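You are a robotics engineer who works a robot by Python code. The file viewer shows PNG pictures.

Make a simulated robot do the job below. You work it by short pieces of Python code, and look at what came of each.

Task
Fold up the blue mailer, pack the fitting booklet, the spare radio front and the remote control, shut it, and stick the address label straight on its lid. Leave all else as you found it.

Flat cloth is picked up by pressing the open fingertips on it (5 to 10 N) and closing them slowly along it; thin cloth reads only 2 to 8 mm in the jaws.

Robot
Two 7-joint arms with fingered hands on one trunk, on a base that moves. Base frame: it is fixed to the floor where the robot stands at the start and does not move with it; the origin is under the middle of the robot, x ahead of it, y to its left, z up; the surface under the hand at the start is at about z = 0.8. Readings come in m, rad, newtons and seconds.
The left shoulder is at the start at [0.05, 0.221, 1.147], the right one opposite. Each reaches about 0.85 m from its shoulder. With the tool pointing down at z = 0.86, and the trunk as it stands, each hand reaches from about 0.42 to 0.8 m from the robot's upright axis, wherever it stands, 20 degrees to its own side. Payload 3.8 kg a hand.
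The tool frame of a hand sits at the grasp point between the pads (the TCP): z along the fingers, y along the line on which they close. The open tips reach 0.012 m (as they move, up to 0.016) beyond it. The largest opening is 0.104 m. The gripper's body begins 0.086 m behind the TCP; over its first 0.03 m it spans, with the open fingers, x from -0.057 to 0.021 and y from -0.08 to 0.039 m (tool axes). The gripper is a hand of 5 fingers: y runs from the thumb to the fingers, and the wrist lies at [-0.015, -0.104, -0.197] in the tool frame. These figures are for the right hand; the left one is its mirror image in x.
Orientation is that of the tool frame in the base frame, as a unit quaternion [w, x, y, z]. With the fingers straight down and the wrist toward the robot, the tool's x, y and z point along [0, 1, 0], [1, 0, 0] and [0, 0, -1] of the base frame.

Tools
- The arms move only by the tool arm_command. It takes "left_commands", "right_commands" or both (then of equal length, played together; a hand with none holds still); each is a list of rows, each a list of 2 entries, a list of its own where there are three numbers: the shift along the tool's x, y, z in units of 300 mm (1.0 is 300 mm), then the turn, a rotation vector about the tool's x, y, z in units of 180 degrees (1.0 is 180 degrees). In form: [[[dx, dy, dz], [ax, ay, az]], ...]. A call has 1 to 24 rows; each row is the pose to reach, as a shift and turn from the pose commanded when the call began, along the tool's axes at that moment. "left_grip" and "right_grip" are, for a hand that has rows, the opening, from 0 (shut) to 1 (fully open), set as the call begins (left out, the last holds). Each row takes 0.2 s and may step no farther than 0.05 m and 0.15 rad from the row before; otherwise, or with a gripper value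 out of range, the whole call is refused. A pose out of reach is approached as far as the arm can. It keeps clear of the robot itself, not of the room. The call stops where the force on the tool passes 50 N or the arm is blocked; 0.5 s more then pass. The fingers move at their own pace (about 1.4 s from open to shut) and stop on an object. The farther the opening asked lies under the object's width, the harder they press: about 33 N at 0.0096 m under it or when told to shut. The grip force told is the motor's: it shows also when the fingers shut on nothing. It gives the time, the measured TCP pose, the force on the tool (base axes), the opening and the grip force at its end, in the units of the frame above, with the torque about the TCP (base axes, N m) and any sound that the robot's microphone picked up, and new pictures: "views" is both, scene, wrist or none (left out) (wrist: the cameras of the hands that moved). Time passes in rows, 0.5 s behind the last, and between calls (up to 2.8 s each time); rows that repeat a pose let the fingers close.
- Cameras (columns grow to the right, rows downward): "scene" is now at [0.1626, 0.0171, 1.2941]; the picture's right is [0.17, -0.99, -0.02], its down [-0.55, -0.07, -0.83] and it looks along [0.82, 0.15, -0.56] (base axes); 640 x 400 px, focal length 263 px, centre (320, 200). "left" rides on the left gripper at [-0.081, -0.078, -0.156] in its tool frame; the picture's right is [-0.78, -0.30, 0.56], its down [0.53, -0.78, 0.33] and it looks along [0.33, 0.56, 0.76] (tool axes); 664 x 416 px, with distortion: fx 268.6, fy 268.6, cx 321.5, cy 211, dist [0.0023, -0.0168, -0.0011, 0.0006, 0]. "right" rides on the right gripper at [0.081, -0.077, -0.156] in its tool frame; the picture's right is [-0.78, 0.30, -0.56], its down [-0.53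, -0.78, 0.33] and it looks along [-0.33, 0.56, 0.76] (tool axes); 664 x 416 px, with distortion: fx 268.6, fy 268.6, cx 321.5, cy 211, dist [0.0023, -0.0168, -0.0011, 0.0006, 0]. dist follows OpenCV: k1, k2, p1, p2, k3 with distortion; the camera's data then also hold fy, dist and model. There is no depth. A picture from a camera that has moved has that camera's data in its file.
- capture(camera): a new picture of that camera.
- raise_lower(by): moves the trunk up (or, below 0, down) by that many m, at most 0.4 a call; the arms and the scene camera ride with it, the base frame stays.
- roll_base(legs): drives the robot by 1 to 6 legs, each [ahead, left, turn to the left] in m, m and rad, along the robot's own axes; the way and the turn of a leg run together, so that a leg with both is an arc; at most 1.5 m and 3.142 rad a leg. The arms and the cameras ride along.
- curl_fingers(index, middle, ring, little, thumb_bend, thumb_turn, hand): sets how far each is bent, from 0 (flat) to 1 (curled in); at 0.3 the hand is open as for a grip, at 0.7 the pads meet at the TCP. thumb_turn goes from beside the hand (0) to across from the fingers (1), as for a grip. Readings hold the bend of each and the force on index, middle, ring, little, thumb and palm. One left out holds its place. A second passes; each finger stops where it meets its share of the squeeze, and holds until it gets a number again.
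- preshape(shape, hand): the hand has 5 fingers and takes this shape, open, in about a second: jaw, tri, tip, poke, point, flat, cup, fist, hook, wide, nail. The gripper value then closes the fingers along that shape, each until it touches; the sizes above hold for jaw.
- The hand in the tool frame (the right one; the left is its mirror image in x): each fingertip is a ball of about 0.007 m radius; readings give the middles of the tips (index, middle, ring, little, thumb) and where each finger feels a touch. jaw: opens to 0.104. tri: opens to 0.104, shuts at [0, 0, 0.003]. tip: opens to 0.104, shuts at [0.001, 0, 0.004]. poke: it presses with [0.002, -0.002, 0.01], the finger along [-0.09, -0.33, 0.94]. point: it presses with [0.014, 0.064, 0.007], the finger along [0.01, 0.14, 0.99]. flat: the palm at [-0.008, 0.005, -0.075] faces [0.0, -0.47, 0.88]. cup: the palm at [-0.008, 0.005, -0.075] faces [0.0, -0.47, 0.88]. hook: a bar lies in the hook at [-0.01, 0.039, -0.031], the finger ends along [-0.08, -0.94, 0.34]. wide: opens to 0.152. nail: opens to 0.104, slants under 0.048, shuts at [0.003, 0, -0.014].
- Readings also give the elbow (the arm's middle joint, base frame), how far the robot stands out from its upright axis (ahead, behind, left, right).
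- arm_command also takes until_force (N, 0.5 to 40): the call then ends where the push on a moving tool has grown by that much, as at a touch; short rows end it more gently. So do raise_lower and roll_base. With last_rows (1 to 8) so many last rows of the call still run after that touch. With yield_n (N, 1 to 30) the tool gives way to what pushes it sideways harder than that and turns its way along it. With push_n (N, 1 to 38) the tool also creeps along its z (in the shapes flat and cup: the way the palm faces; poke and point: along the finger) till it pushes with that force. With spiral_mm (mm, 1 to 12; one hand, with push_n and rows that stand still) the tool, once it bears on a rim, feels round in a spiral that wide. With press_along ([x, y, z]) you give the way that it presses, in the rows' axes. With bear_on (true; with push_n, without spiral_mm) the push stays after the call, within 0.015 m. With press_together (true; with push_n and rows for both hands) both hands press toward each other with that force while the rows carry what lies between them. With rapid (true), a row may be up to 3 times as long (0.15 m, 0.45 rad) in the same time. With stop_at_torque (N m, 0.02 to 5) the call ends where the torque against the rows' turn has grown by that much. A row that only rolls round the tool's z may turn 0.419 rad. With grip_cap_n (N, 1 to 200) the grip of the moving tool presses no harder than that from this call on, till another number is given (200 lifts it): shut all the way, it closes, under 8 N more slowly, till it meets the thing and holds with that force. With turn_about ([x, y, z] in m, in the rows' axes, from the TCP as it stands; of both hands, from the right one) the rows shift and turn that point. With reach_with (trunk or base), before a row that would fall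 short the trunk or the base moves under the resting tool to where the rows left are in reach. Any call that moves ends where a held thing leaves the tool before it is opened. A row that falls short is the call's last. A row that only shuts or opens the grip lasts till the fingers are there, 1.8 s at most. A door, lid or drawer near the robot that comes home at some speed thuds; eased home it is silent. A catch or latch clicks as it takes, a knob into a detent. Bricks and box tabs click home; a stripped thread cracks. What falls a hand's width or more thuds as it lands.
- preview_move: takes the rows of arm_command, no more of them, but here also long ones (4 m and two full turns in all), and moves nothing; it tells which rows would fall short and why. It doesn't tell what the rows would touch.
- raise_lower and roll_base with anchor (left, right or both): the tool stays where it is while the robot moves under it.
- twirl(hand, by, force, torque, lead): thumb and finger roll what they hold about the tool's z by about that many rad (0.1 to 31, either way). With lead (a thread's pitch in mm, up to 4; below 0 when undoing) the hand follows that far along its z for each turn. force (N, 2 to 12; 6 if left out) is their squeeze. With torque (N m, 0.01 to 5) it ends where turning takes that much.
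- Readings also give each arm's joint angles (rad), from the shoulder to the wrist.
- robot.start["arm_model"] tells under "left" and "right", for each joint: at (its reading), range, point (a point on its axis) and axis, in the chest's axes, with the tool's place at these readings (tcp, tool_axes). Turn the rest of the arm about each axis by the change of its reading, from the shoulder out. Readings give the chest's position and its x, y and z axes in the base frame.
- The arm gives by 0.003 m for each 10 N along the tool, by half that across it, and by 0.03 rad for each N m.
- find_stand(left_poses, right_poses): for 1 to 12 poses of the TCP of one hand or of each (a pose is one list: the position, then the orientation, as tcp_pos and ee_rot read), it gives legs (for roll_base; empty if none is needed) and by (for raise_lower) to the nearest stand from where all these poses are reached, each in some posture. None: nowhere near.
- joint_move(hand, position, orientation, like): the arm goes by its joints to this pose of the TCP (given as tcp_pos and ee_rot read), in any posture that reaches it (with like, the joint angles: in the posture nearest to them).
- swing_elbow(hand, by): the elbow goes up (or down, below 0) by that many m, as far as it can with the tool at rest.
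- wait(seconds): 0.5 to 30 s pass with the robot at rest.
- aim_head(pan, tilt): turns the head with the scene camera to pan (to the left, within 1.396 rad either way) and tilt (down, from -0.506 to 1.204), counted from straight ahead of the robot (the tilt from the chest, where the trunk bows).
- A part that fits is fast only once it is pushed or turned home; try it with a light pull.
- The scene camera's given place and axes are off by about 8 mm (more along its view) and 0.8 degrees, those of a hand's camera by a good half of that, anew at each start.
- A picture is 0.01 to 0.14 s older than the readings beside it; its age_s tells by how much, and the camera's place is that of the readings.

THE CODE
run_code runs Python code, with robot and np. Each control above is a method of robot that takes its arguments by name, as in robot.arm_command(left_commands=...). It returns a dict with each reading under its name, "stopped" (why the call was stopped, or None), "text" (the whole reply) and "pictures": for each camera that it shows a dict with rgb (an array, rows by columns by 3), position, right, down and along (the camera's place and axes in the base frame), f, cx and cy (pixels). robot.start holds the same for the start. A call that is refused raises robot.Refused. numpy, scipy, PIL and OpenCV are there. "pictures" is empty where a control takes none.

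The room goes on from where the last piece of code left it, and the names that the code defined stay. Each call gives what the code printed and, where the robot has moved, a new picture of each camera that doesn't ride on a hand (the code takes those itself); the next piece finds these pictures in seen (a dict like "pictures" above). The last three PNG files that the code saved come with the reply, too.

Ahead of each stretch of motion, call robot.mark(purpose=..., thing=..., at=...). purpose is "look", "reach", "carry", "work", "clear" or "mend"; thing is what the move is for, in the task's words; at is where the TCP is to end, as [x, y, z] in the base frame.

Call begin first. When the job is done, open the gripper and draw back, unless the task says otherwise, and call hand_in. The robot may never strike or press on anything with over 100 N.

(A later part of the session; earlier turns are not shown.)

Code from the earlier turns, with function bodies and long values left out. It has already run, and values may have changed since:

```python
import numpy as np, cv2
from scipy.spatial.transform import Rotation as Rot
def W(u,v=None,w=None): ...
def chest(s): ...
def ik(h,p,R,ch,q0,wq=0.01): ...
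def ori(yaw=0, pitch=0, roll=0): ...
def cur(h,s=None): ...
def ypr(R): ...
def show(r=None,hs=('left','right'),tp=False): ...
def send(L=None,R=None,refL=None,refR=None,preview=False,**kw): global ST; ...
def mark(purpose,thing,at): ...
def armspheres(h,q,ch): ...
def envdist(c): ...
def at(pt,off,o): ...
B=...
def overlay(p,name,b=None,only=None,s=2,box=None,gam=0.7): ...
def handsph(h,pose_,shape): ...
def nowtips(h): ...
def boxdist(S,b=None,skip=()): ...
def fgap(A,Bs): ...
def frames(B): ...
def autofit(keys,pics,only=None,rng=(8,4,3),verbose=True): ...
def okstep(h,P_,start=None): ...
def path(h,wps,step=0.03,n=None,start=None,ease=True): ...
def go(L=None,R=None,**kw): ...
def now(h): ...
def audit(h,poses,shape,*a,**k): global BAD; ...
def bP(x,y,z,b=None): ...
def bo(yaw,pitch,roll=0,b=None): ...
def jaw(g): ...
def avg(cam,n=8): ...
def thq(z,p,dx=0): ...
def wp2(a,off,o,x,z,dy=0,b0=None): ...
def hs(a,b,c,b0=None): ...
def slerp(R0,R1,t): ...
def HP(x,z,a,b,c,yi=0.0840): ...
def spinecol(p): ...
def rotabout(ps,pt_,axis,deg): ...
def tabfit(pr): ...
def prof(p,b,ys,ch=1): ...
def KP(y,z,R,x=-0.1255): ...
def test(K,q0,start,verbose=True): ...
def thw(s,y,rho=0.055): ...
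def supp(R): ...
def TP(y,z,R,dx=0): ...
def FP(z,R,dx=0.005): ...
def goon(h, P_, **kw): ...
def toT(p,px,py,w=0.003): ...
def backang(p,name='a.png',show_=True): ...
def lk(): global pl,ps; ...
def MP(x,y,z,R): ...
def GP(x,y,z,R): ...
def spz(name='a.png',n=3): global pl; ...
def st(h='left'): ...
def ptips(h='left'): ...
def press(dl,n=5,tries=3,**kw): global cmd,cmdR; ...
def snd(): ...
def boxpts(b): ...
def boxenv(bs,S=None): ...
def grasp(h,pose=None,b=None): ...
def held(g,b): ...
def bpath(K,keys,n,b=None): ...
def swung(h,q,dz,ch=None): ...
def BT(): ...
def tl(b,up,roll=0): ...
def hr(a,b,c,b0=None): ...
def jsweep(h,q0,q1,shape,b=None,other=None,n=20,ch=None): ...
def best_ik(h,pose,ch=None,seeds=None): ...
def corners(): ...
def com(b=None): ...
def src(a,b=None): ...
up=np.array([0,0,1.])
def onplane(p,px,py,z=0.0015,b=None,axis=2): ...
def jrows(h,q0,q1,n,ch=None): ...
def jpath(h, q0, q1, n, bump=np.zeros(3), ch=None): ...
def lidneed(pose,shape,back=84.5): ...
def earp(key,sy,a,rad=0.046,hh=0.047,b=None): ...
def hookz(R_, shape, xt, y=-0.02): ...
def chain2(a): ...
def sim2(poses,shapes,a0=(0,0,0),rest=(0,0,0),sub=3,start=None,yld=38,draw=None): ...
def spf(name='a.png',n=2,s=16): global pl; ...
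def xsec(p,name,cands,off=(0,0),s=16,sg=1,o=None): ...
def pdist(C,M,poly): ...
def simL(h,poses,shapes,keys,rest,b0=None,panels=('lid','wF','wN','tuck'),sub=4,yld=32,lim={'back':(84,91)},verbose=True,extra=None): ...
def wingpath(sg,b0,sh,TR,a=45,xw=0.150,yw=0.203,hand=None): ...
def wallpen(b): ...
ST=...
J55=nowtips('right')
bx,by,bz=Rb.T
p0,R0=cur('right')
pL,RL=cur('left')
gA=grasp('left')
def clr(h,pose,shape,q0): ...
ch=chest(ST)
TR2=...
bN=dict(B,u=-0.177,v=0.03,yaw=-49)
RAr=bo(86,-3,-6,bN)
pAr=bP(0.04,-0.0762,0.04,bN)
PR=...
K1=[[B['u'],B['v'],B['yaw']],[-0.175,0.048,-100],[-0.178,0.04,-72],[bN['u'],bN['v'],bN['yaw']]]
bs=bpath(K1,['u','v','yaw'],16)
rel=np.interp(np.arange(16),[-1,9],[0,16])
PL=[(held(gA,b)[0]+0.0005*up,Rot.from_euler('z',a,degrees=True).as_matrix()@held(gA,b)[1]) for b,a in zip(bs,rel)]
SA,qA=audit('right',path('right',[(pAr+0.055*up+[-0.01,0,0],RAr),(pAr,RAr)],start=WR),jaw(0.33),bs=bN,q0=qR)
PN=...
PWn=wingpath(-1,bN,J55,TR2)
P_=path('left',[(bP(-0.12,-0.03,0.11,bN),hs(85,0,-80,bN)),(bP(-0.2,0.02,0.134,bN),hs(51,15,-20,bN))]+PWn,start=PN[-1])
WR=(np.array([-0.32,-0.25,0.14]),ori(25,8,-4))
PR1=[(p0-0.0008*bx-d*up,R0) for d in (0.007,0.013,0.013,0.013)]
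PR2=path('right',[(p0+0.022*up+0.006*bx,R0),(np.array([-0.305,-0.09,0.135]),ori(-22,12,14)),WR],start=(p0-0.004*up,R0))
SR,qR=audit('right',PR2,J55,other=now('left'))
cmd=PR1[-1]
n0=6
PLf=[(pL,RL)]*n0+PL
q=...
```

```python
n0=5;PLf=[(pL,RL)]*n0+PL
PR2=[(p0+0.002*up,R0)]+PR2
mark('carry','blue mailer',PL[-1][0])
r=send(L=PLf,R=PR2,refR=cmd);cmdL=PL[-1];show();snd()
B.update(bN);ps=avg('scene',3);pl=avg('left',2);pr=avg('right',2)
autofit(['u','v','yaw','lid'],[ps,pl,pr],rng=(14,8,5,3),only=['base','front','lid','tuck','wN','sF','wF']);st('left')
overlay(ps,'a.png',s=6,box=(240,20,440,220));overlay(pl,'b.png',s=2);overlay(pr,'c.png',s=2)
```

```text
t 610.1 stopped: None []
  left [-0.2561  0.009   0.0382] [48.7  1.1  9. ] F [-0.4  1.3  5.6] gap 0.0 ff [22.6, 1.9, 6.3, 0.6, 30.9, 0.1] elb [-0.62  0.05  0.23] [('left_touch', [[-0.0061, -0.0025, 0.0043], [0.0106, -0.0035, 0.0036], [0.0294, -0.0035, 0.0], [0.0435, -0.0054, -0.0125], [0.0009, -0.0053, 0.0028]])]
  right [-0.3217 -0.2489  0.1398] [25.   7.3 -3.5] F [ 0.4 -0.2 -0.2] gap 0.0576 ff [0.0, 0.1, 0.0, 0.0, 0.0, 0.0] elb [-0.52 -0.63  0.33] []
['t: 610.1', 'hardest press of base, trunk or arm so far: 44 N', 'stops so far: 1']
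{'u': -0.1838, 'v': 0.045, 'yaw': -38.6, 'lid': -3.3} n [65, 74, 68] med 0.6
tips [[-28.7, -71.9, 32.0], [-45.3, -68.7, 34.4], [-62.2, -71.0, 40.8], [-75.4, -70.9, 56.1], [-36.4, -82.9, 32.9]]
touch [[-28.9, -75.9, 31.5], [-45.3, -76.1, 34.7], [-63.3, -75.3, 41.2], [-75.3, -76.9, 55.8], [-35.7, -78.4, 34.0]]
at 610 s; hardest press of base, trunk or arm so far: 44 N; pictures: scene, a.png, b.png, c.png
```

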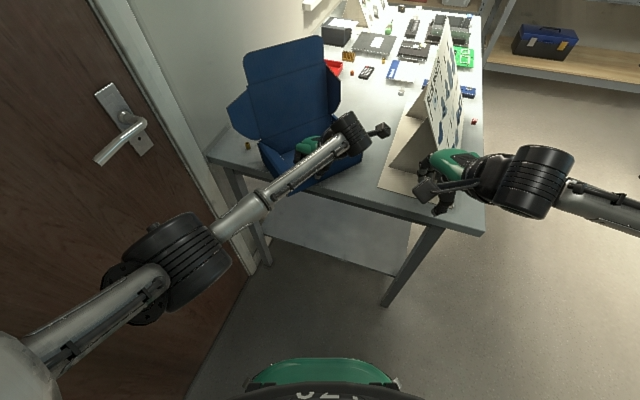

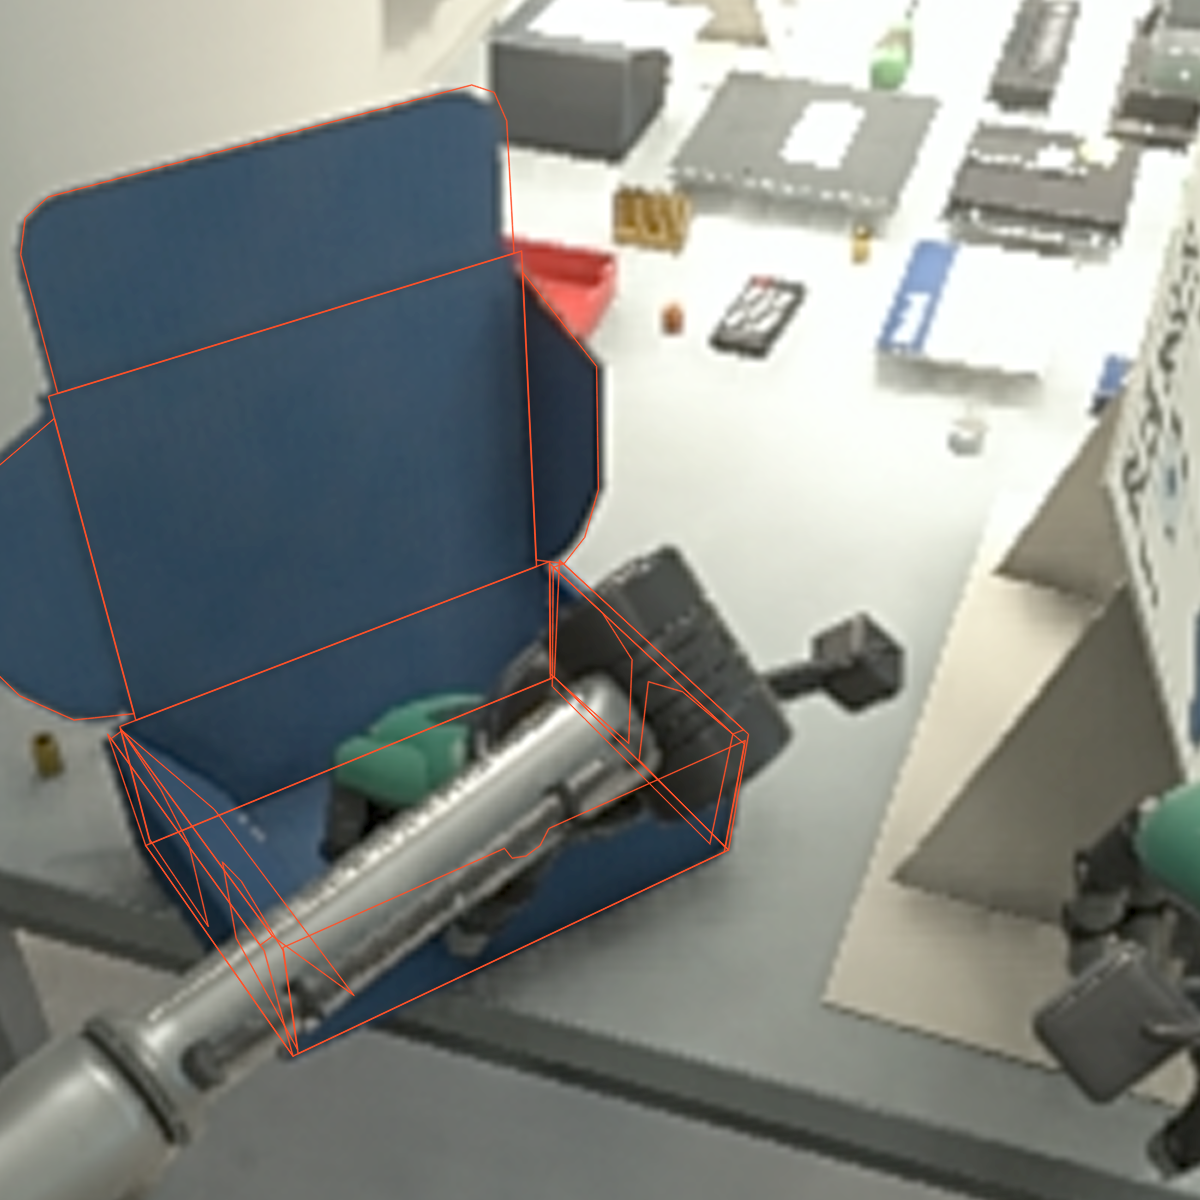

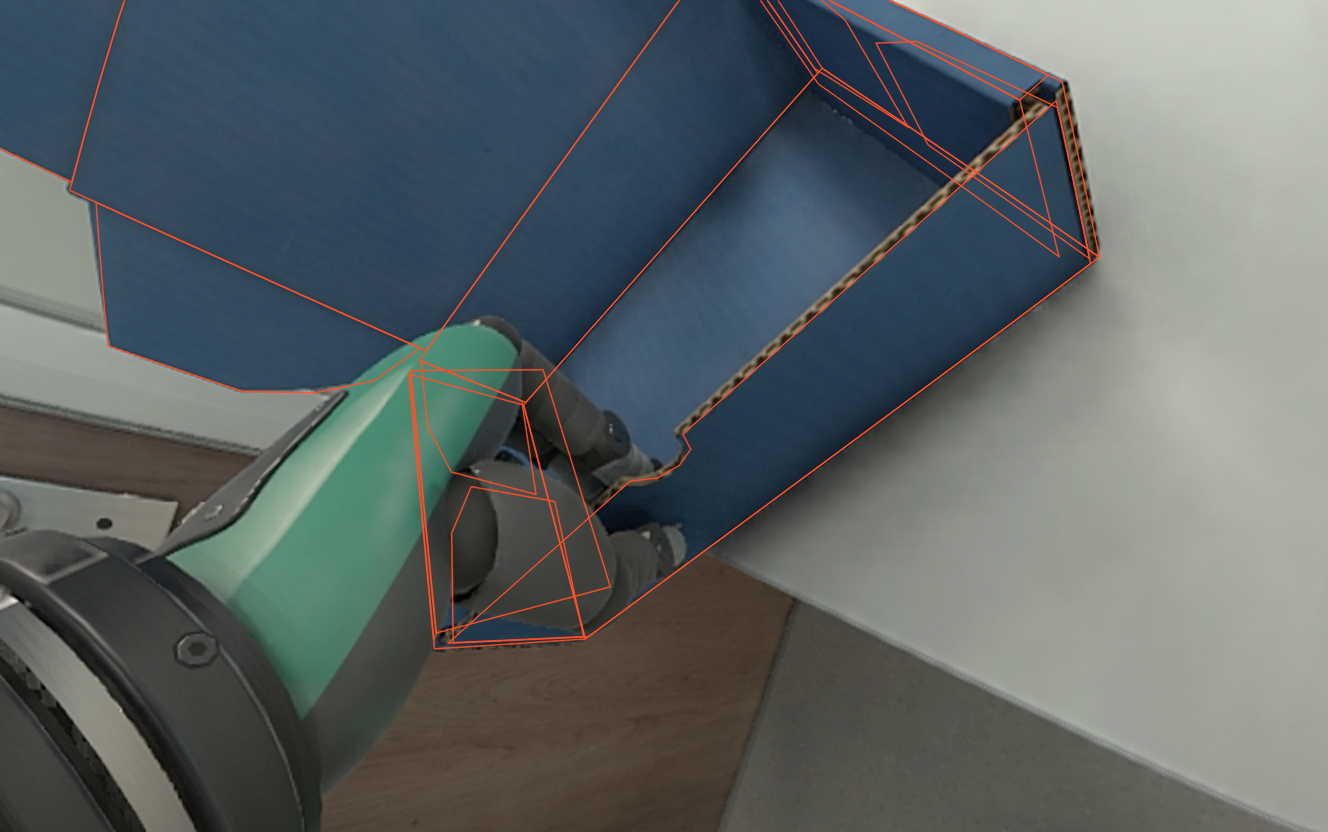

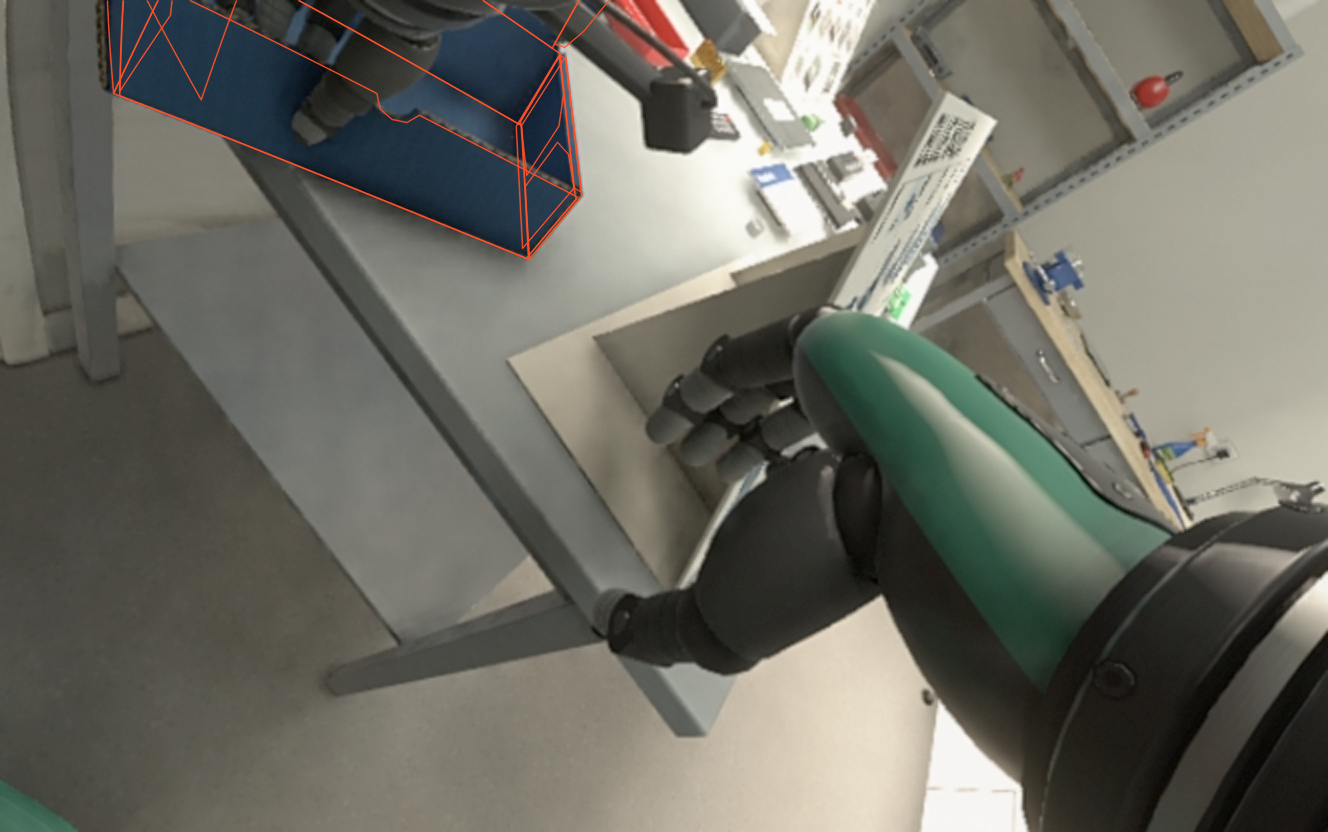

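```python
Rb=frames(B)['base'][:3,:3];bx,by,bz=Rb.T;B['front']=88.5
pL,RL=cur('left');J28=jaw(0.28);FTl=J28[1]*[-1,1,1];THl=J28[4]*[-1,1,1]
preN=at(bP(-0.112,-0.012,0.098),FTl,hs(58,0,-88))
PL=[(pL,RL)]*2+path('left',[(pL+0.05*up,RL),(bP(-0.07,-0.06,0.115),hs(82,0,-35)),(bP(-0.11,-0.035,0.108),hs(68,0,-70)),preN],start=(pL,RL))
RAr=bo(86,-3,-6);pAr=bP(0.048,-0.0765,0.04)
PR=path('right',[(pAr+0.065*up-0.03*by,RAr),(pAr+0.05*up,RAr)],n=9);PR=[cur('right')]*(len(PL)-len(PR))+PR
print(len(PL),len(PR))
SA,qA=audit('right',PR,jaw(0.33),other={i:handsph('left',p,J28) for i,p in enumerate(PL)});assert not BAD
S,q=audit('left',PL[3:],J28,other=SA);assert not BAD
mark('reach','blue mailer inner wall',PL[-1][0])
r=send(L=PL,R=PR,left_grip=0.28,right_grip=0.33);show();snd()
ps=avg('scene',3);pl=avg('left',2);pr=avg('right',2)
autofit(['u','v','yaw','lid'],[ps,pl,pr],rng=(8,5,3),only=['base','front','lid','tuck','wN','sF','wF']);st('left');st('right')
overlay(ps,'a.png',s=6,box=(220,20,420,220));overlay(pl,'b.png',s=2);overlay(pr,'c.png',s=2)
```

```text
21 21
right err 0.000 {'card': (0.028, 'mcp', 14)} min|j6| 1.11 limit j4 0.13 q [ 1.12  0.38 -1.1   1.29  0.76 -1.11  0.31]
left err 0.000 {'front': (0.013, 'thumbtip', 0), 'handle': (0.0, 'wrist', 16), 'other': (-0.066, 'wrist', 'wrist', 0)} min|j6| 0.66 limit j6 0.29 q [ 0.55  0.67 -0.54  1.48  1.75 -0.75 -1.06]
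Traceback (most recent call last):
  File "code392", line 9, in <module>
    S,q=audit('left',PL[3:],J28,other=SA);assert not BAD
                                                 ^^^^^^^
AssertionError
at 610 s; hardest press of base, trunk or arm so far: 44 N; pictures: none, as the robot has not moved
```

```python
preN=at(bP(-0.112,-0.012,0.096),FTl,hs(86,0,-88))
PL=[(pL,RL)]*2+path('left',[(pL+0.05*up,RL),(bP(-0.07,-0.06,0.112),hs(92,0,-35)),(bP(-0.115,-0.035,0.108),hs(88,0,-70)),preN],start=(pL,RL))
PR=path('right',[(pAr+0.06*up-0.035*by-0.015*bx,RAr),(pAr+0.05*up,RAr)],n=9);PR=[cur('right')]*(len(PL)-len(PR))+PR
print(len(PL),len(PR))
SA,qA=audit('right',PR,jaw(0.33),other={i:handsph('left',p,J28) for i,p in enumerate(PL)});assert not BAD
S,q=audit('left',PL,J28,other={i:handsph('right',p,J28) for i,p in enumerate(PR)},skip=('front',));assert not BAD
mark('reach','blue mailer inner wall',PL[-1][0])
r=send(L=PL,R=PR,left_grip=0.28,right_grip=0.33);show();snd()
ps=avg('scene',3);pl=avg('left',2);pr=avg('right',2)
autofit(['u','v','yaw','lid'],[ps,pl,pr],rng=(8,5,3),only=['base','front','lid','tuck','wN','sF','wF']);st('left');st('right')
overlay(ps,'a.png',s=6,box=(220,20,420,220));overlay(pl,'b.png',s=2);overlay(pr,'c.png',s=2)
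```

```text
20 20
right err 0.000 {'card': (0.039, 'wrist', 19), 'front': (0.013, 'f0tip', 18)} min|j6| 1.11 limit j4 0.13 q [ 1.12  0.38 -1.1   1.29  0.76 -1.11  0.31]
left err 0.000 {'handle': (0.047, 'wrist', 19)} min|j6| 1.17 limit j6 0.29 q [ 0.79  0.56 -0.63  1.47  1.17 -1.18 -0.54]
t 616.6 stopped: None []
  left [-0.3035  0.1097  0.0973] [-36.4   4.3  -0.5] F [-0.2  0.5 -0.1] gap 0.0277 ff [0.0, 0.0, 0.0, 0.1, 0.0, 0.0] elb [-0.71  0.22  0.25] []
  right [-0.194  -0.045   0.0924] [47.8 -3.1 -6.2] F [ 1.4  0.5 -0.2] gap 0.0326 ff [0.0, 0.0, 0.1, 0.0, 0.1, 0.0] elb [-0.43 -0.39  0.28] []
['t: 616.6', 'hardest press of base, trunk or arm so far: 44 N', 'stops so far: 1']
{'u': -0.1863, 'v': 0.047, 'yaw': -38.1, 'lid': -1.4} n [123, 97, 65] med 0.47
tips [[-109.2, -28.1, 93.7], [-110.4, -11.3, 93.1], [-109.3, 6.4, 97.3], [-108.6, 21.8, 110.1], [-153.4, -22.9, 91.3]]
touch []
tips [[46.9, -53.4, 85.7], [64.4, -54.5, 86.6], [80.9, -54.7, 93.0], [93.1, -52.0, 106.0], [48.9, -102.7, 89.0]]
touch []
at 617 s; hardest press of base, trunk or arm so far: 44 N; pictures: scene, a.png, b.png, c.png
```

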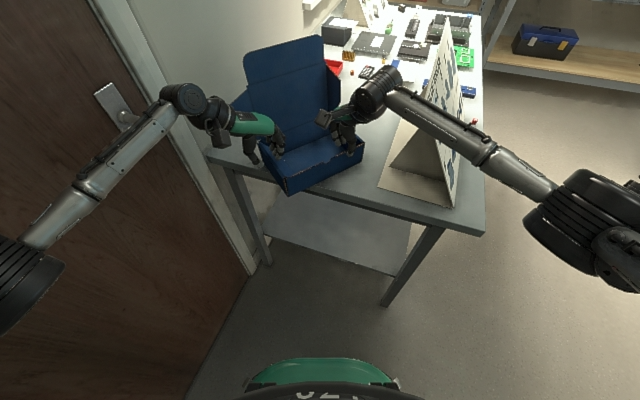

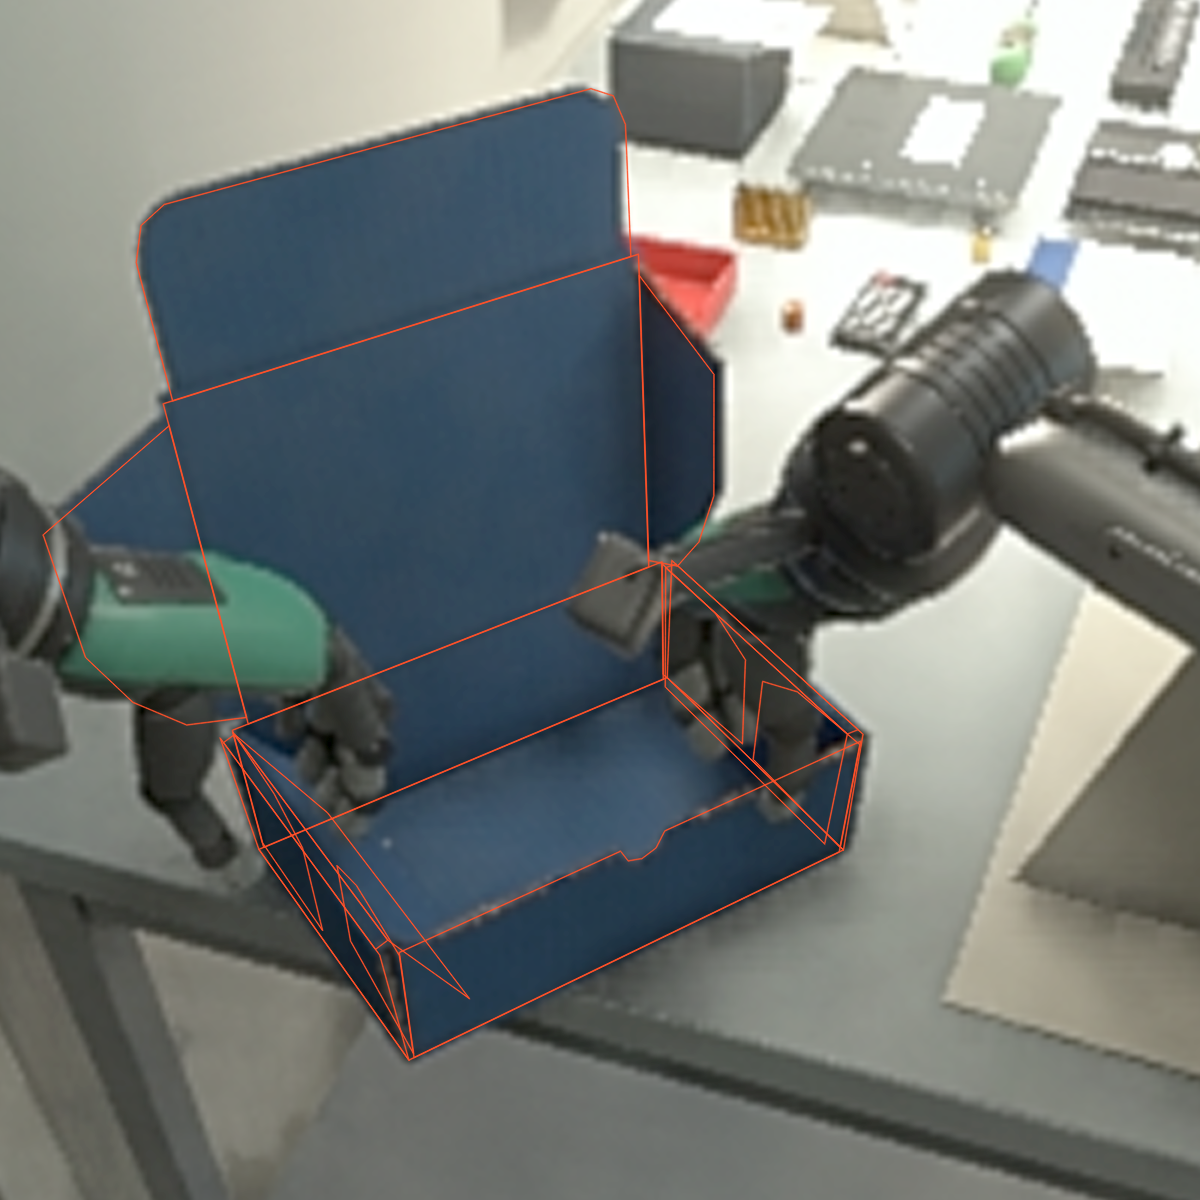

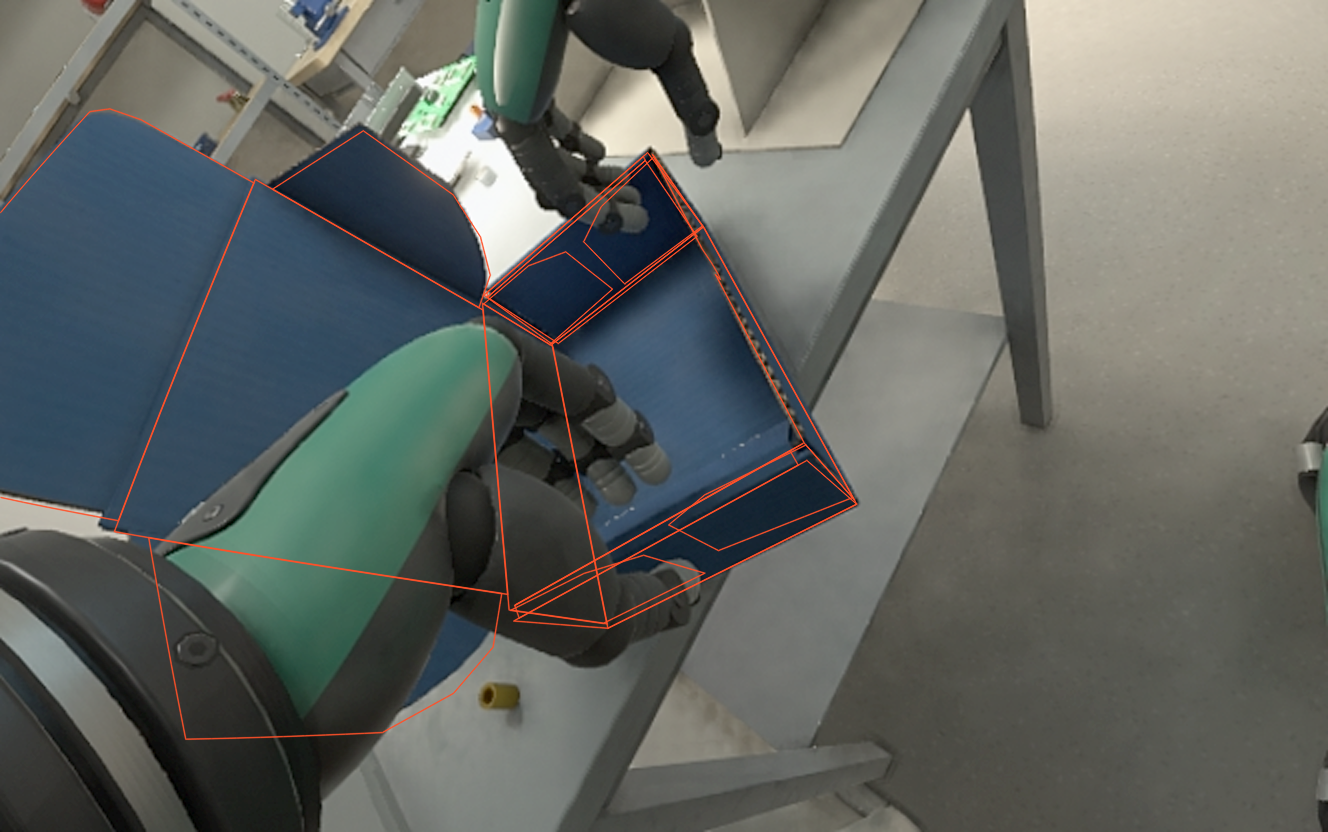

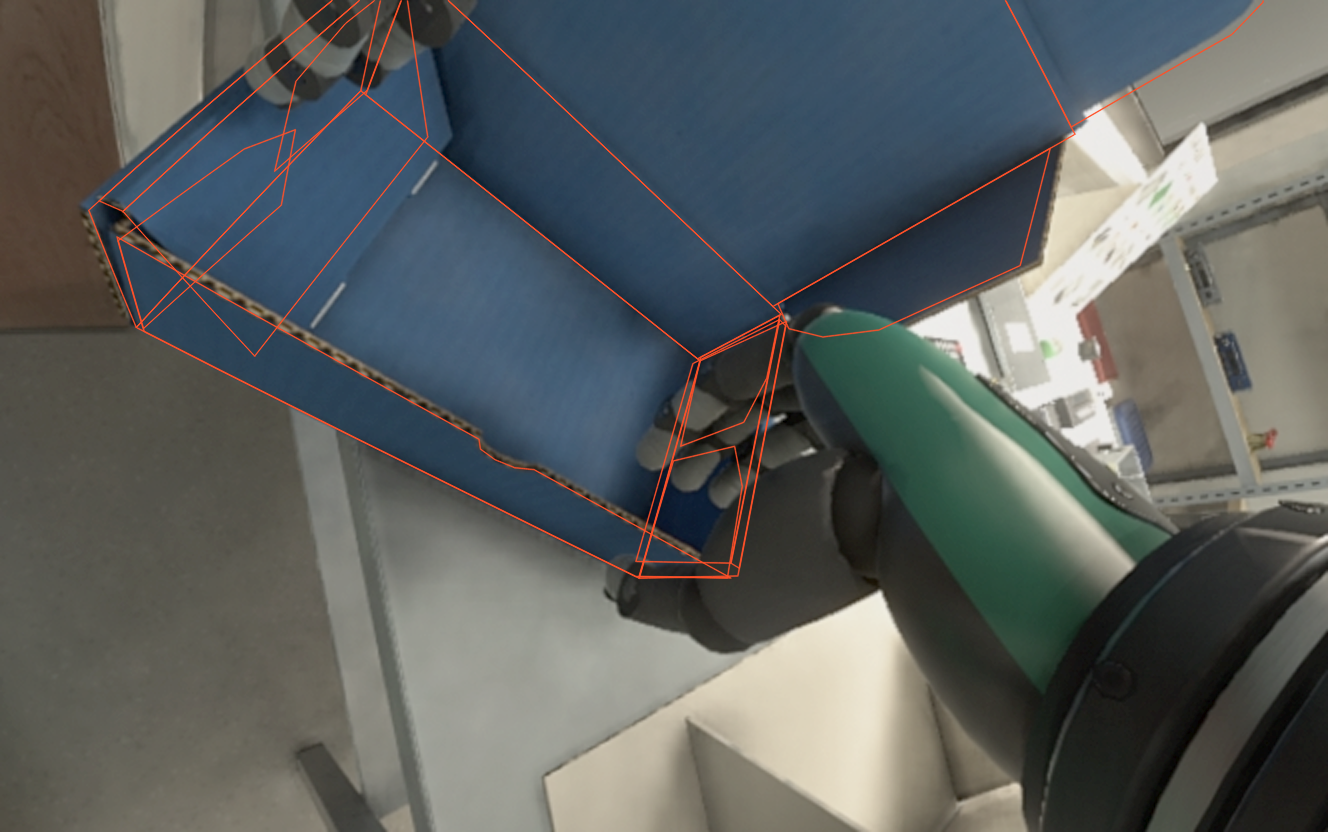

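```python
Rb=frames(B)['base'][:3,:3];bx,by,bz=Rb.T
RAr=bo(86,-3,-6);pAr=bP(0.046,-0.0770,0.04)
PR=path('right',[(pAr,RAr)],n=3)
mark('reach','blue mailer',pAr)
r=go(R=PR);r=send(R=[PR[-1]]*4,right_grip=0,grip_cap_n=40)
cmdR=(pAr-0.009*up,RAr)
r=send(R=[(pAr-0.004*up,RAr),cmdR],refR=PR[-1]);show();st('right')
ps=avg('scene',2);pl=avg('left',2);pr=avg('right',3)
B.update(s1N=75,s2N=72)
autofit(['u','v','yaw'],[ps,pl,pr],rng=(5,3),only=['base','front','lid','tuck','wN','sF','wF'])
xsec(pr,'a.png',[(86,62,85),(86,90,57)],sg=-1);overlay(pr,'c.png',s=2)
```

```text
t 619.9 stopped: None []
  left [-0.3031  0.1097  0.0987] [-36.3   4.4  -0.4] F [ 0.2 -0.3 -1. ] gap 0.0277 ff [0.0, 0.1, 0.1, 0.1, 0.0, 0.0] elb [-0.71  0.22  0.25] []
  right [-0.1972 -0.0426  0.0411] [47.6 -2.2 -5.9] F [ 3.8 -0.7 10.5] gap 0.0 ff [24.7, 8.6, 1.4, 0.0, 32.1, 0.1] elb [-0.44 -0.39  0.26] [('right_touch', [[0.0065, 0.0058, 0.005], [-0.0091, 0.0023, 0.0019], [-0.0259, -0.0023, -0.0014], None, [0.0012, 0.0012, 0.0027]])]
tips [[40.8, -67.7, 33.5], [57.0, -72.3, 36.7], [74.1, -75.3, 43.8], [88.0, -76.0, 55.9], [44.7, -79.9, 37.6]]
touch [[41.2, -71.2, 33.7], [56.1, -75.7, 38.6], [72.0, -81.4, 43.7], None, [45.8, -76.0, 36.7]]
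{'u': -0.1872, 'v': 0.0534, 'yaw': -41.6} n [42, 16, 10] med 1.25
at 620 s; hardest press of base, trunk or arm so far: 44 N; pictures: scene, a.png, c.png
```

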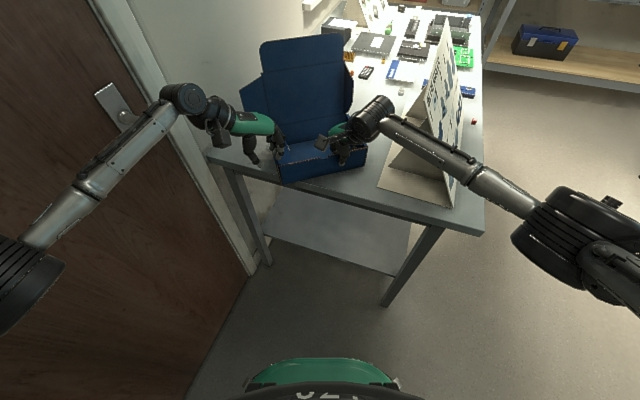

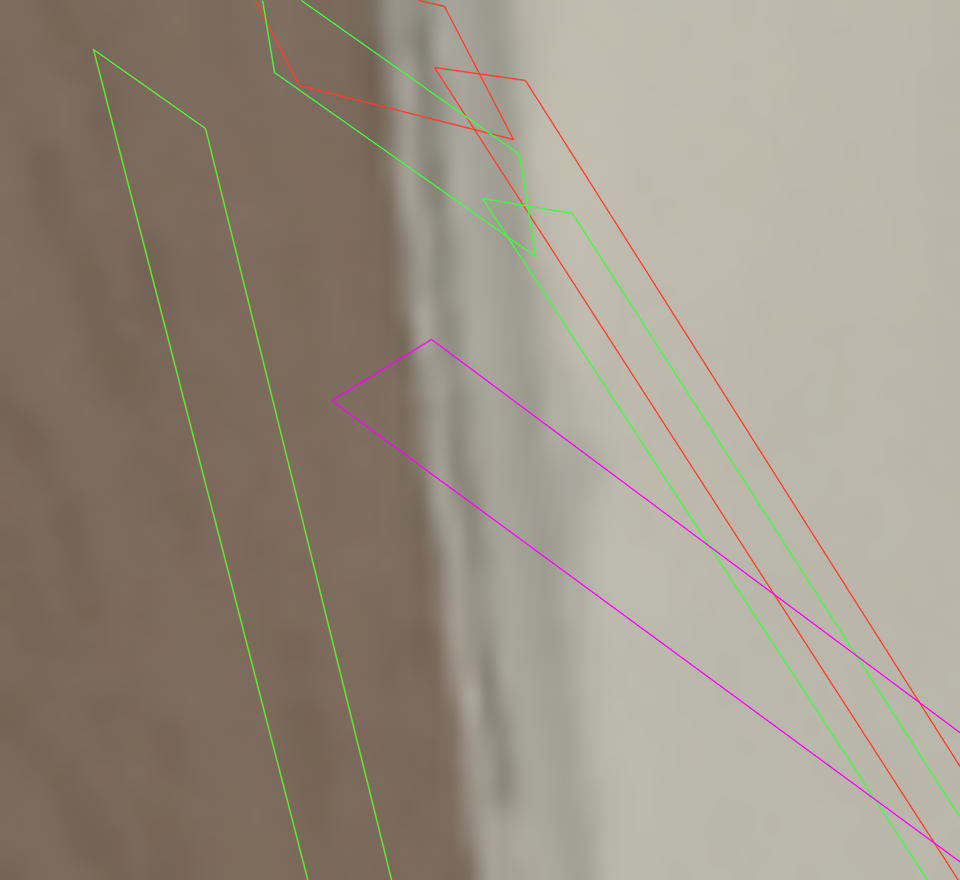

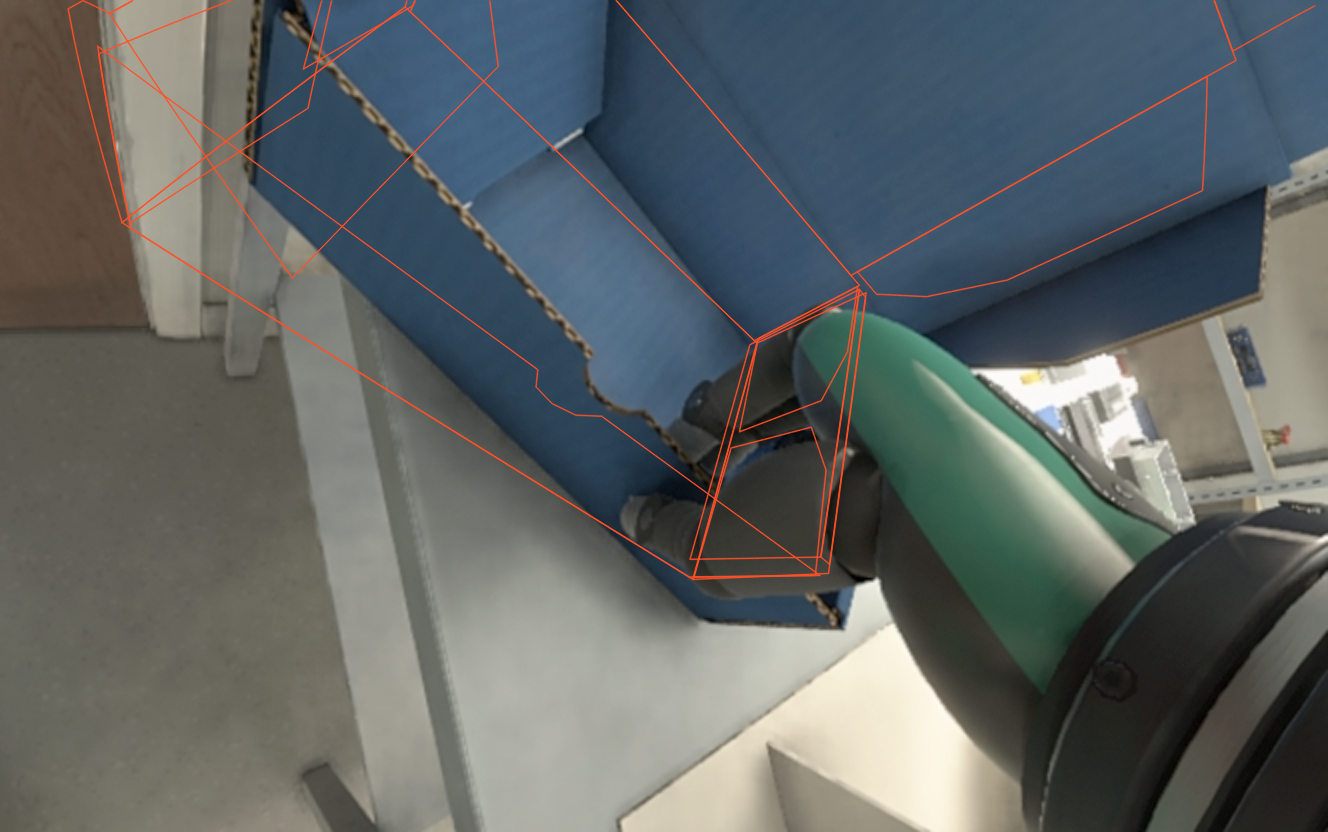

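```python
B.update(yaw=-56);pc=cur('right')[0]+cur('right')[1]@np.array([0.001,0.002,0]);d=pc-bP(0.046,-0.076,0.04);B['u']+=d[0];B['v']+=d[1]
autofit(['u','v','yaw','lid'],[ps,pl,pr],rng=(14,10,6,3),only=['base','front','lid','tuck','wN','sF','wF']);st('left');st('right')
overlay(ps,'a.png',s=6,box=(220,20,420,220));overlay(pl,'b.png',s=2);overlay(pr,'c.png',s=2)
```

```text
{'u': -0.1618, 'v': 0.0409, 'yaw': -54.4, 'lid': -2.0} n [128, 97, 56] med 0.74
tips [[-115.9, -73.8, 95.1], [-121.8, -58.0, 94.5], [-125.8, -40.8, 98.8], [-129.5, -25.8, 111.6], [-159.7, -81.3, 92.7]]
touch []
tips [[38.9, -69.9, 33.5], [55.8, -69.7, 36.7], [73.1, -67.8, 43.8], [86.6, -64.5, 55.9], [46.1, -80.5, 37.6]]
touch [[40.3, -73.1, 33.7], [55.9, -73.2, 38.6], [72.8, -74.2, 43.7], None, [46.1, -76.5, 36.7]]
at 620 s; hardest press of base, trunk or arm so far: 44 N; pictures: a.png, b.png, c.png
```

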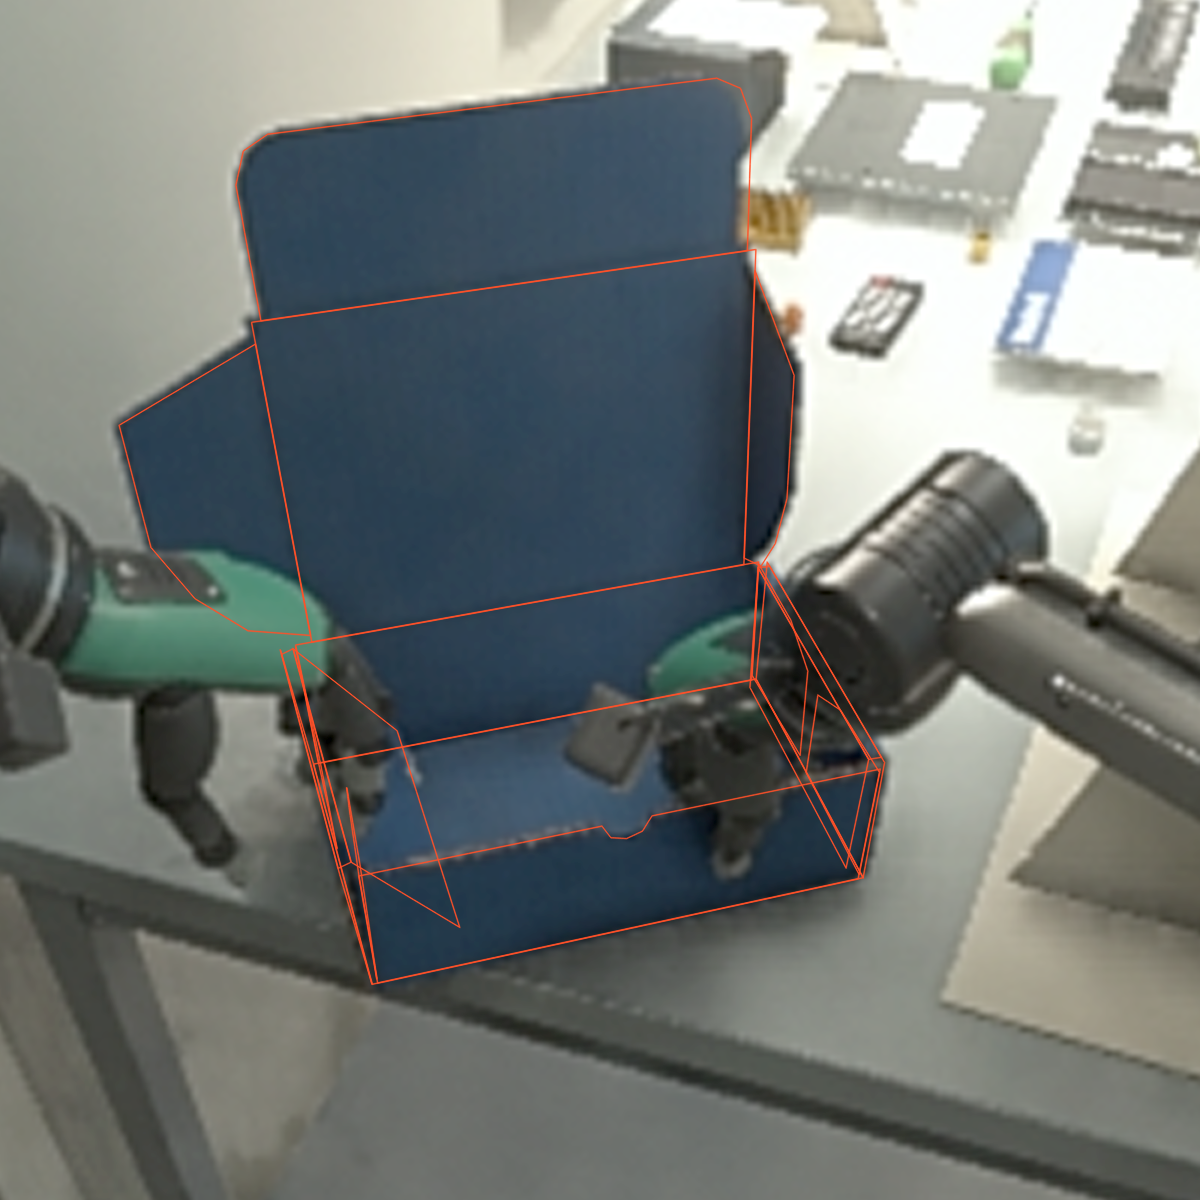

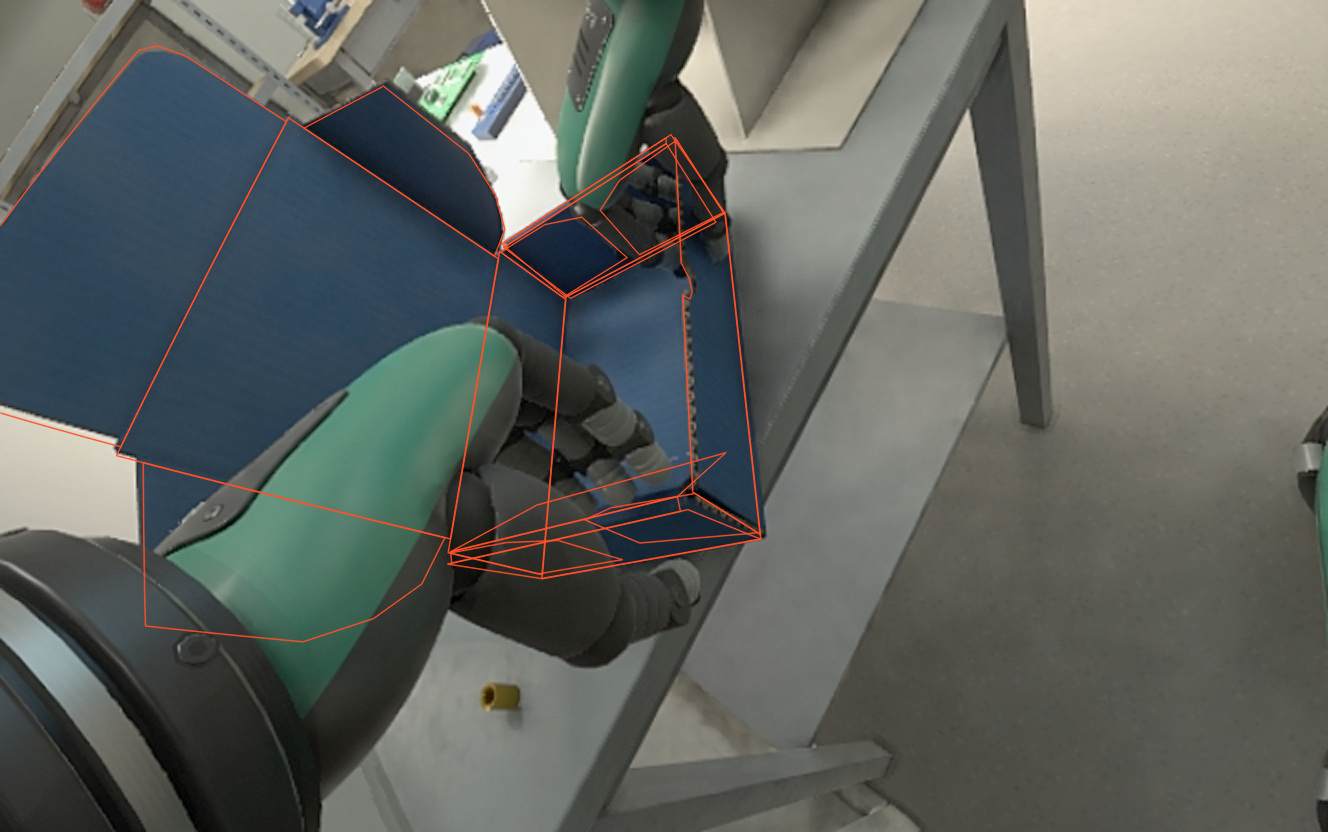

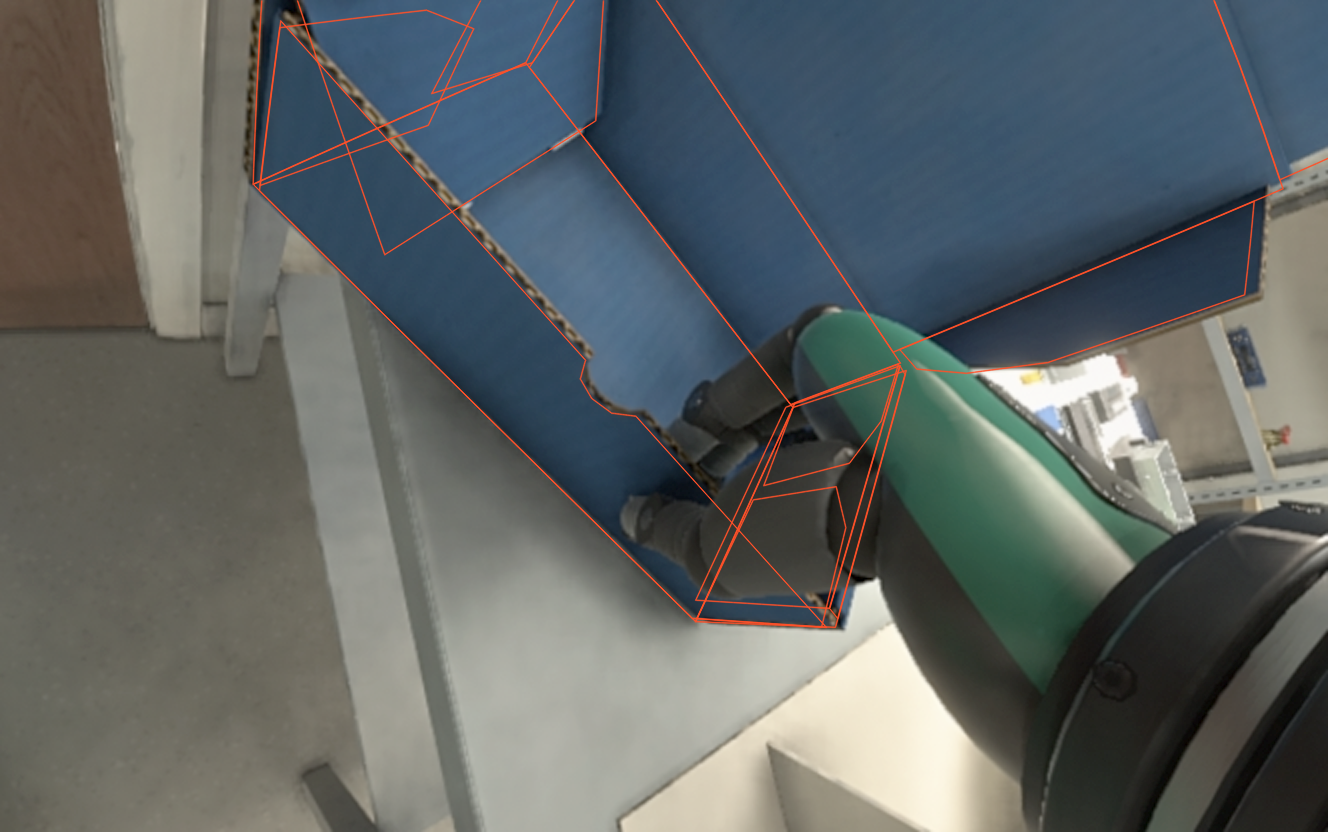

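```python
Rb=frames(B)['base'][:3,:3];bx,by,bz=Rb.T;B['front']=90
JL=nowtips('left');THl=JL[4]*[-1,1,1];yy=-0.024
P1=path('left',[at(bP(-0.142,-0.04,0.094),THl,hs(87,5,-88)),at(bP(-0.1375,yy,0.075),THl,hs(86,0,-88)),at(bP(-0.135,yy,0.045),THl,hs(86,0,-88)),at(bP(-0.1275,yy,0.025),THl,hs(86,0,-88))],step=0.018)
tg=MP(-0.1140,yy,0.027,hs(87,0,-88))
P5=[MP(-0.1140,yy,0.027-0.006*i/5,hs(87+17*i/5,0,-88)) for i in range(1,6)]
print(len(P1));S,q=audit('left',P1,JL,other=now('right'),skip=('s2N',));assert not BAD
S,q=audit('left',[tg]+P5,jaw(0.08),other=now('right'),skip=('s2N','sN','eFN','eBN'),q0=q);assert not BAD
mark('work','blue mailer inner wall',tg[0])
r=go(L=P1);cmd=P1[-1];show();st('left')
P4=[(cmd[0]+(tg[0]-cmd[0])*0.55,slerp(cmd[1],tg[1],0.55))]+[tg]*3
r=send(L=P4+P5,refL=cmd,left_grip=0,grip_cap_n=40);cmd=P5[-1];show();st('left');snd()
B.update(sN=90,s1N=80,s2N=100);pl=avg('left',2);pr=avg('right',2)
xsec(pl,'a.png',[(90,62,118),(90,90,90)],sg=-1);overlay(pr,'c.png',s=2)
```

```text
9
left err 0.000 {'eFN': (0.007, 'thumbtip', 8), 'sN': (-0.001, 'thumbtip', 8), 's1N': (0.005, 'thumbtip', 5), 'handle': (0.042, 'wrist', 6)} min|j6| 1.13 limit j4 0.64 q [ 1.07  0.26 -0.76  0.68  1.41 -1.16 -1.21]
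left err 0.000 {'base': (0.009, 'f1tip', 5), 's1N': (0.001, 'thenar', 5), 'handle': (0.042, 'wrist', 0), 'table': (0.012, 'f1tip', 5)} min|j6| 1.17 limit j4 0.48 q [ 1.2   0.14 -0.93  0.52  1.22 -1.23 -1.07]
t 622.8 stopped: None []
  left [-0.242   0.1124  0.0308] [-52.4   3.3  -0.1] F [-2.   2.7  0.9] gap 0.0293 ff [0.1, 0.0, 0.1, 0.0, 2.4, 0.0] elb [-0.62  0.15  0.27] [('left_touch', [None, None, None, None, [-0.0001, -0.0181, 0.0032]])]
  right [-0.1973 -0.0422  0.041 ] [47.4 -2.2 -5.9] F [ 2.8 -2.4 11.7] gap 0.0 ff [24.7, 8.6, 1.0, 0.0, 33.0, 0.1] elb [-0.44 -0.39  0.26] [('right_touch', [[0.0057, 0.0044, 0.0049], [-0.0094, 0.0017, 0.0024], [-0.0259, -0.0019, 0.0002], None, [0.0009, 0.0011, 0.0025]])]
tips [[-83.2, -28.7, 26.7], [-83.1, -11.2, 26.5], [-83.4, 5.7, 30.7], [-82.6, 21.1, 43.5], [-128.6, -24.7, 24.3]]
touch [None, None, None, None, [-122.8, -24.3, 25.1]]
t 625.0 stopped: None []
  left [-0.2466  0.1197  0.0267] [-52.4 -13.9   0.6] F [-0.7  3.5  7.9] gap 0.0073 ff [19.8, 5.4, 2.7, 0.1, 31.2, 0.0] elb [-0.59  0.12  0.31] [('left_touch', [[-0.0064, 0.0009, 0.0031], [0.0112, 0.0022, 0.0035], [0.0271, 0.001, 0.0003], None, [-0.0007, -0.0086, 0.0]])]
  right [-0.1974 -0.0422  0.0411] [47.4 -2.2 -5.9] F [ 3.4 -1.8 11.1] gap 0.0 ff [24.8, 8.5, 1.0, 0.0, 31.8, 0.0] elb [-0.44 -0.39  0.26] [('right_touch', [[0.0057, 0.0055, 0.006], [-0.0089, 0.0017, 0.0024], [-0.0264, -0.002, 0.0002], None, [0.0008, 0.0008, 0.0026]])]
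tips [[-109.3, -29.4, 22.1], [-108.7, -12.9, 22.6], [-108.5, 3.4, 24.4], [-105.7, 19.5, 35.8], [-126.9, -23.3, 26.4]]
touch [[-113.1, -29.4, 21.9], [-112.6, -11.8, 21.4], [-113.5, 4.0, 24.9], None, [-121.8, -24.1, 27.3]]
['t: 625.0', 'hardest press of base, trunk or arm so far: 44 N', 'stops so far: 1']
at 625 s; hardest press of base, trunk or arm so far: 44 N; pictures: scene, a.png, c.png
```

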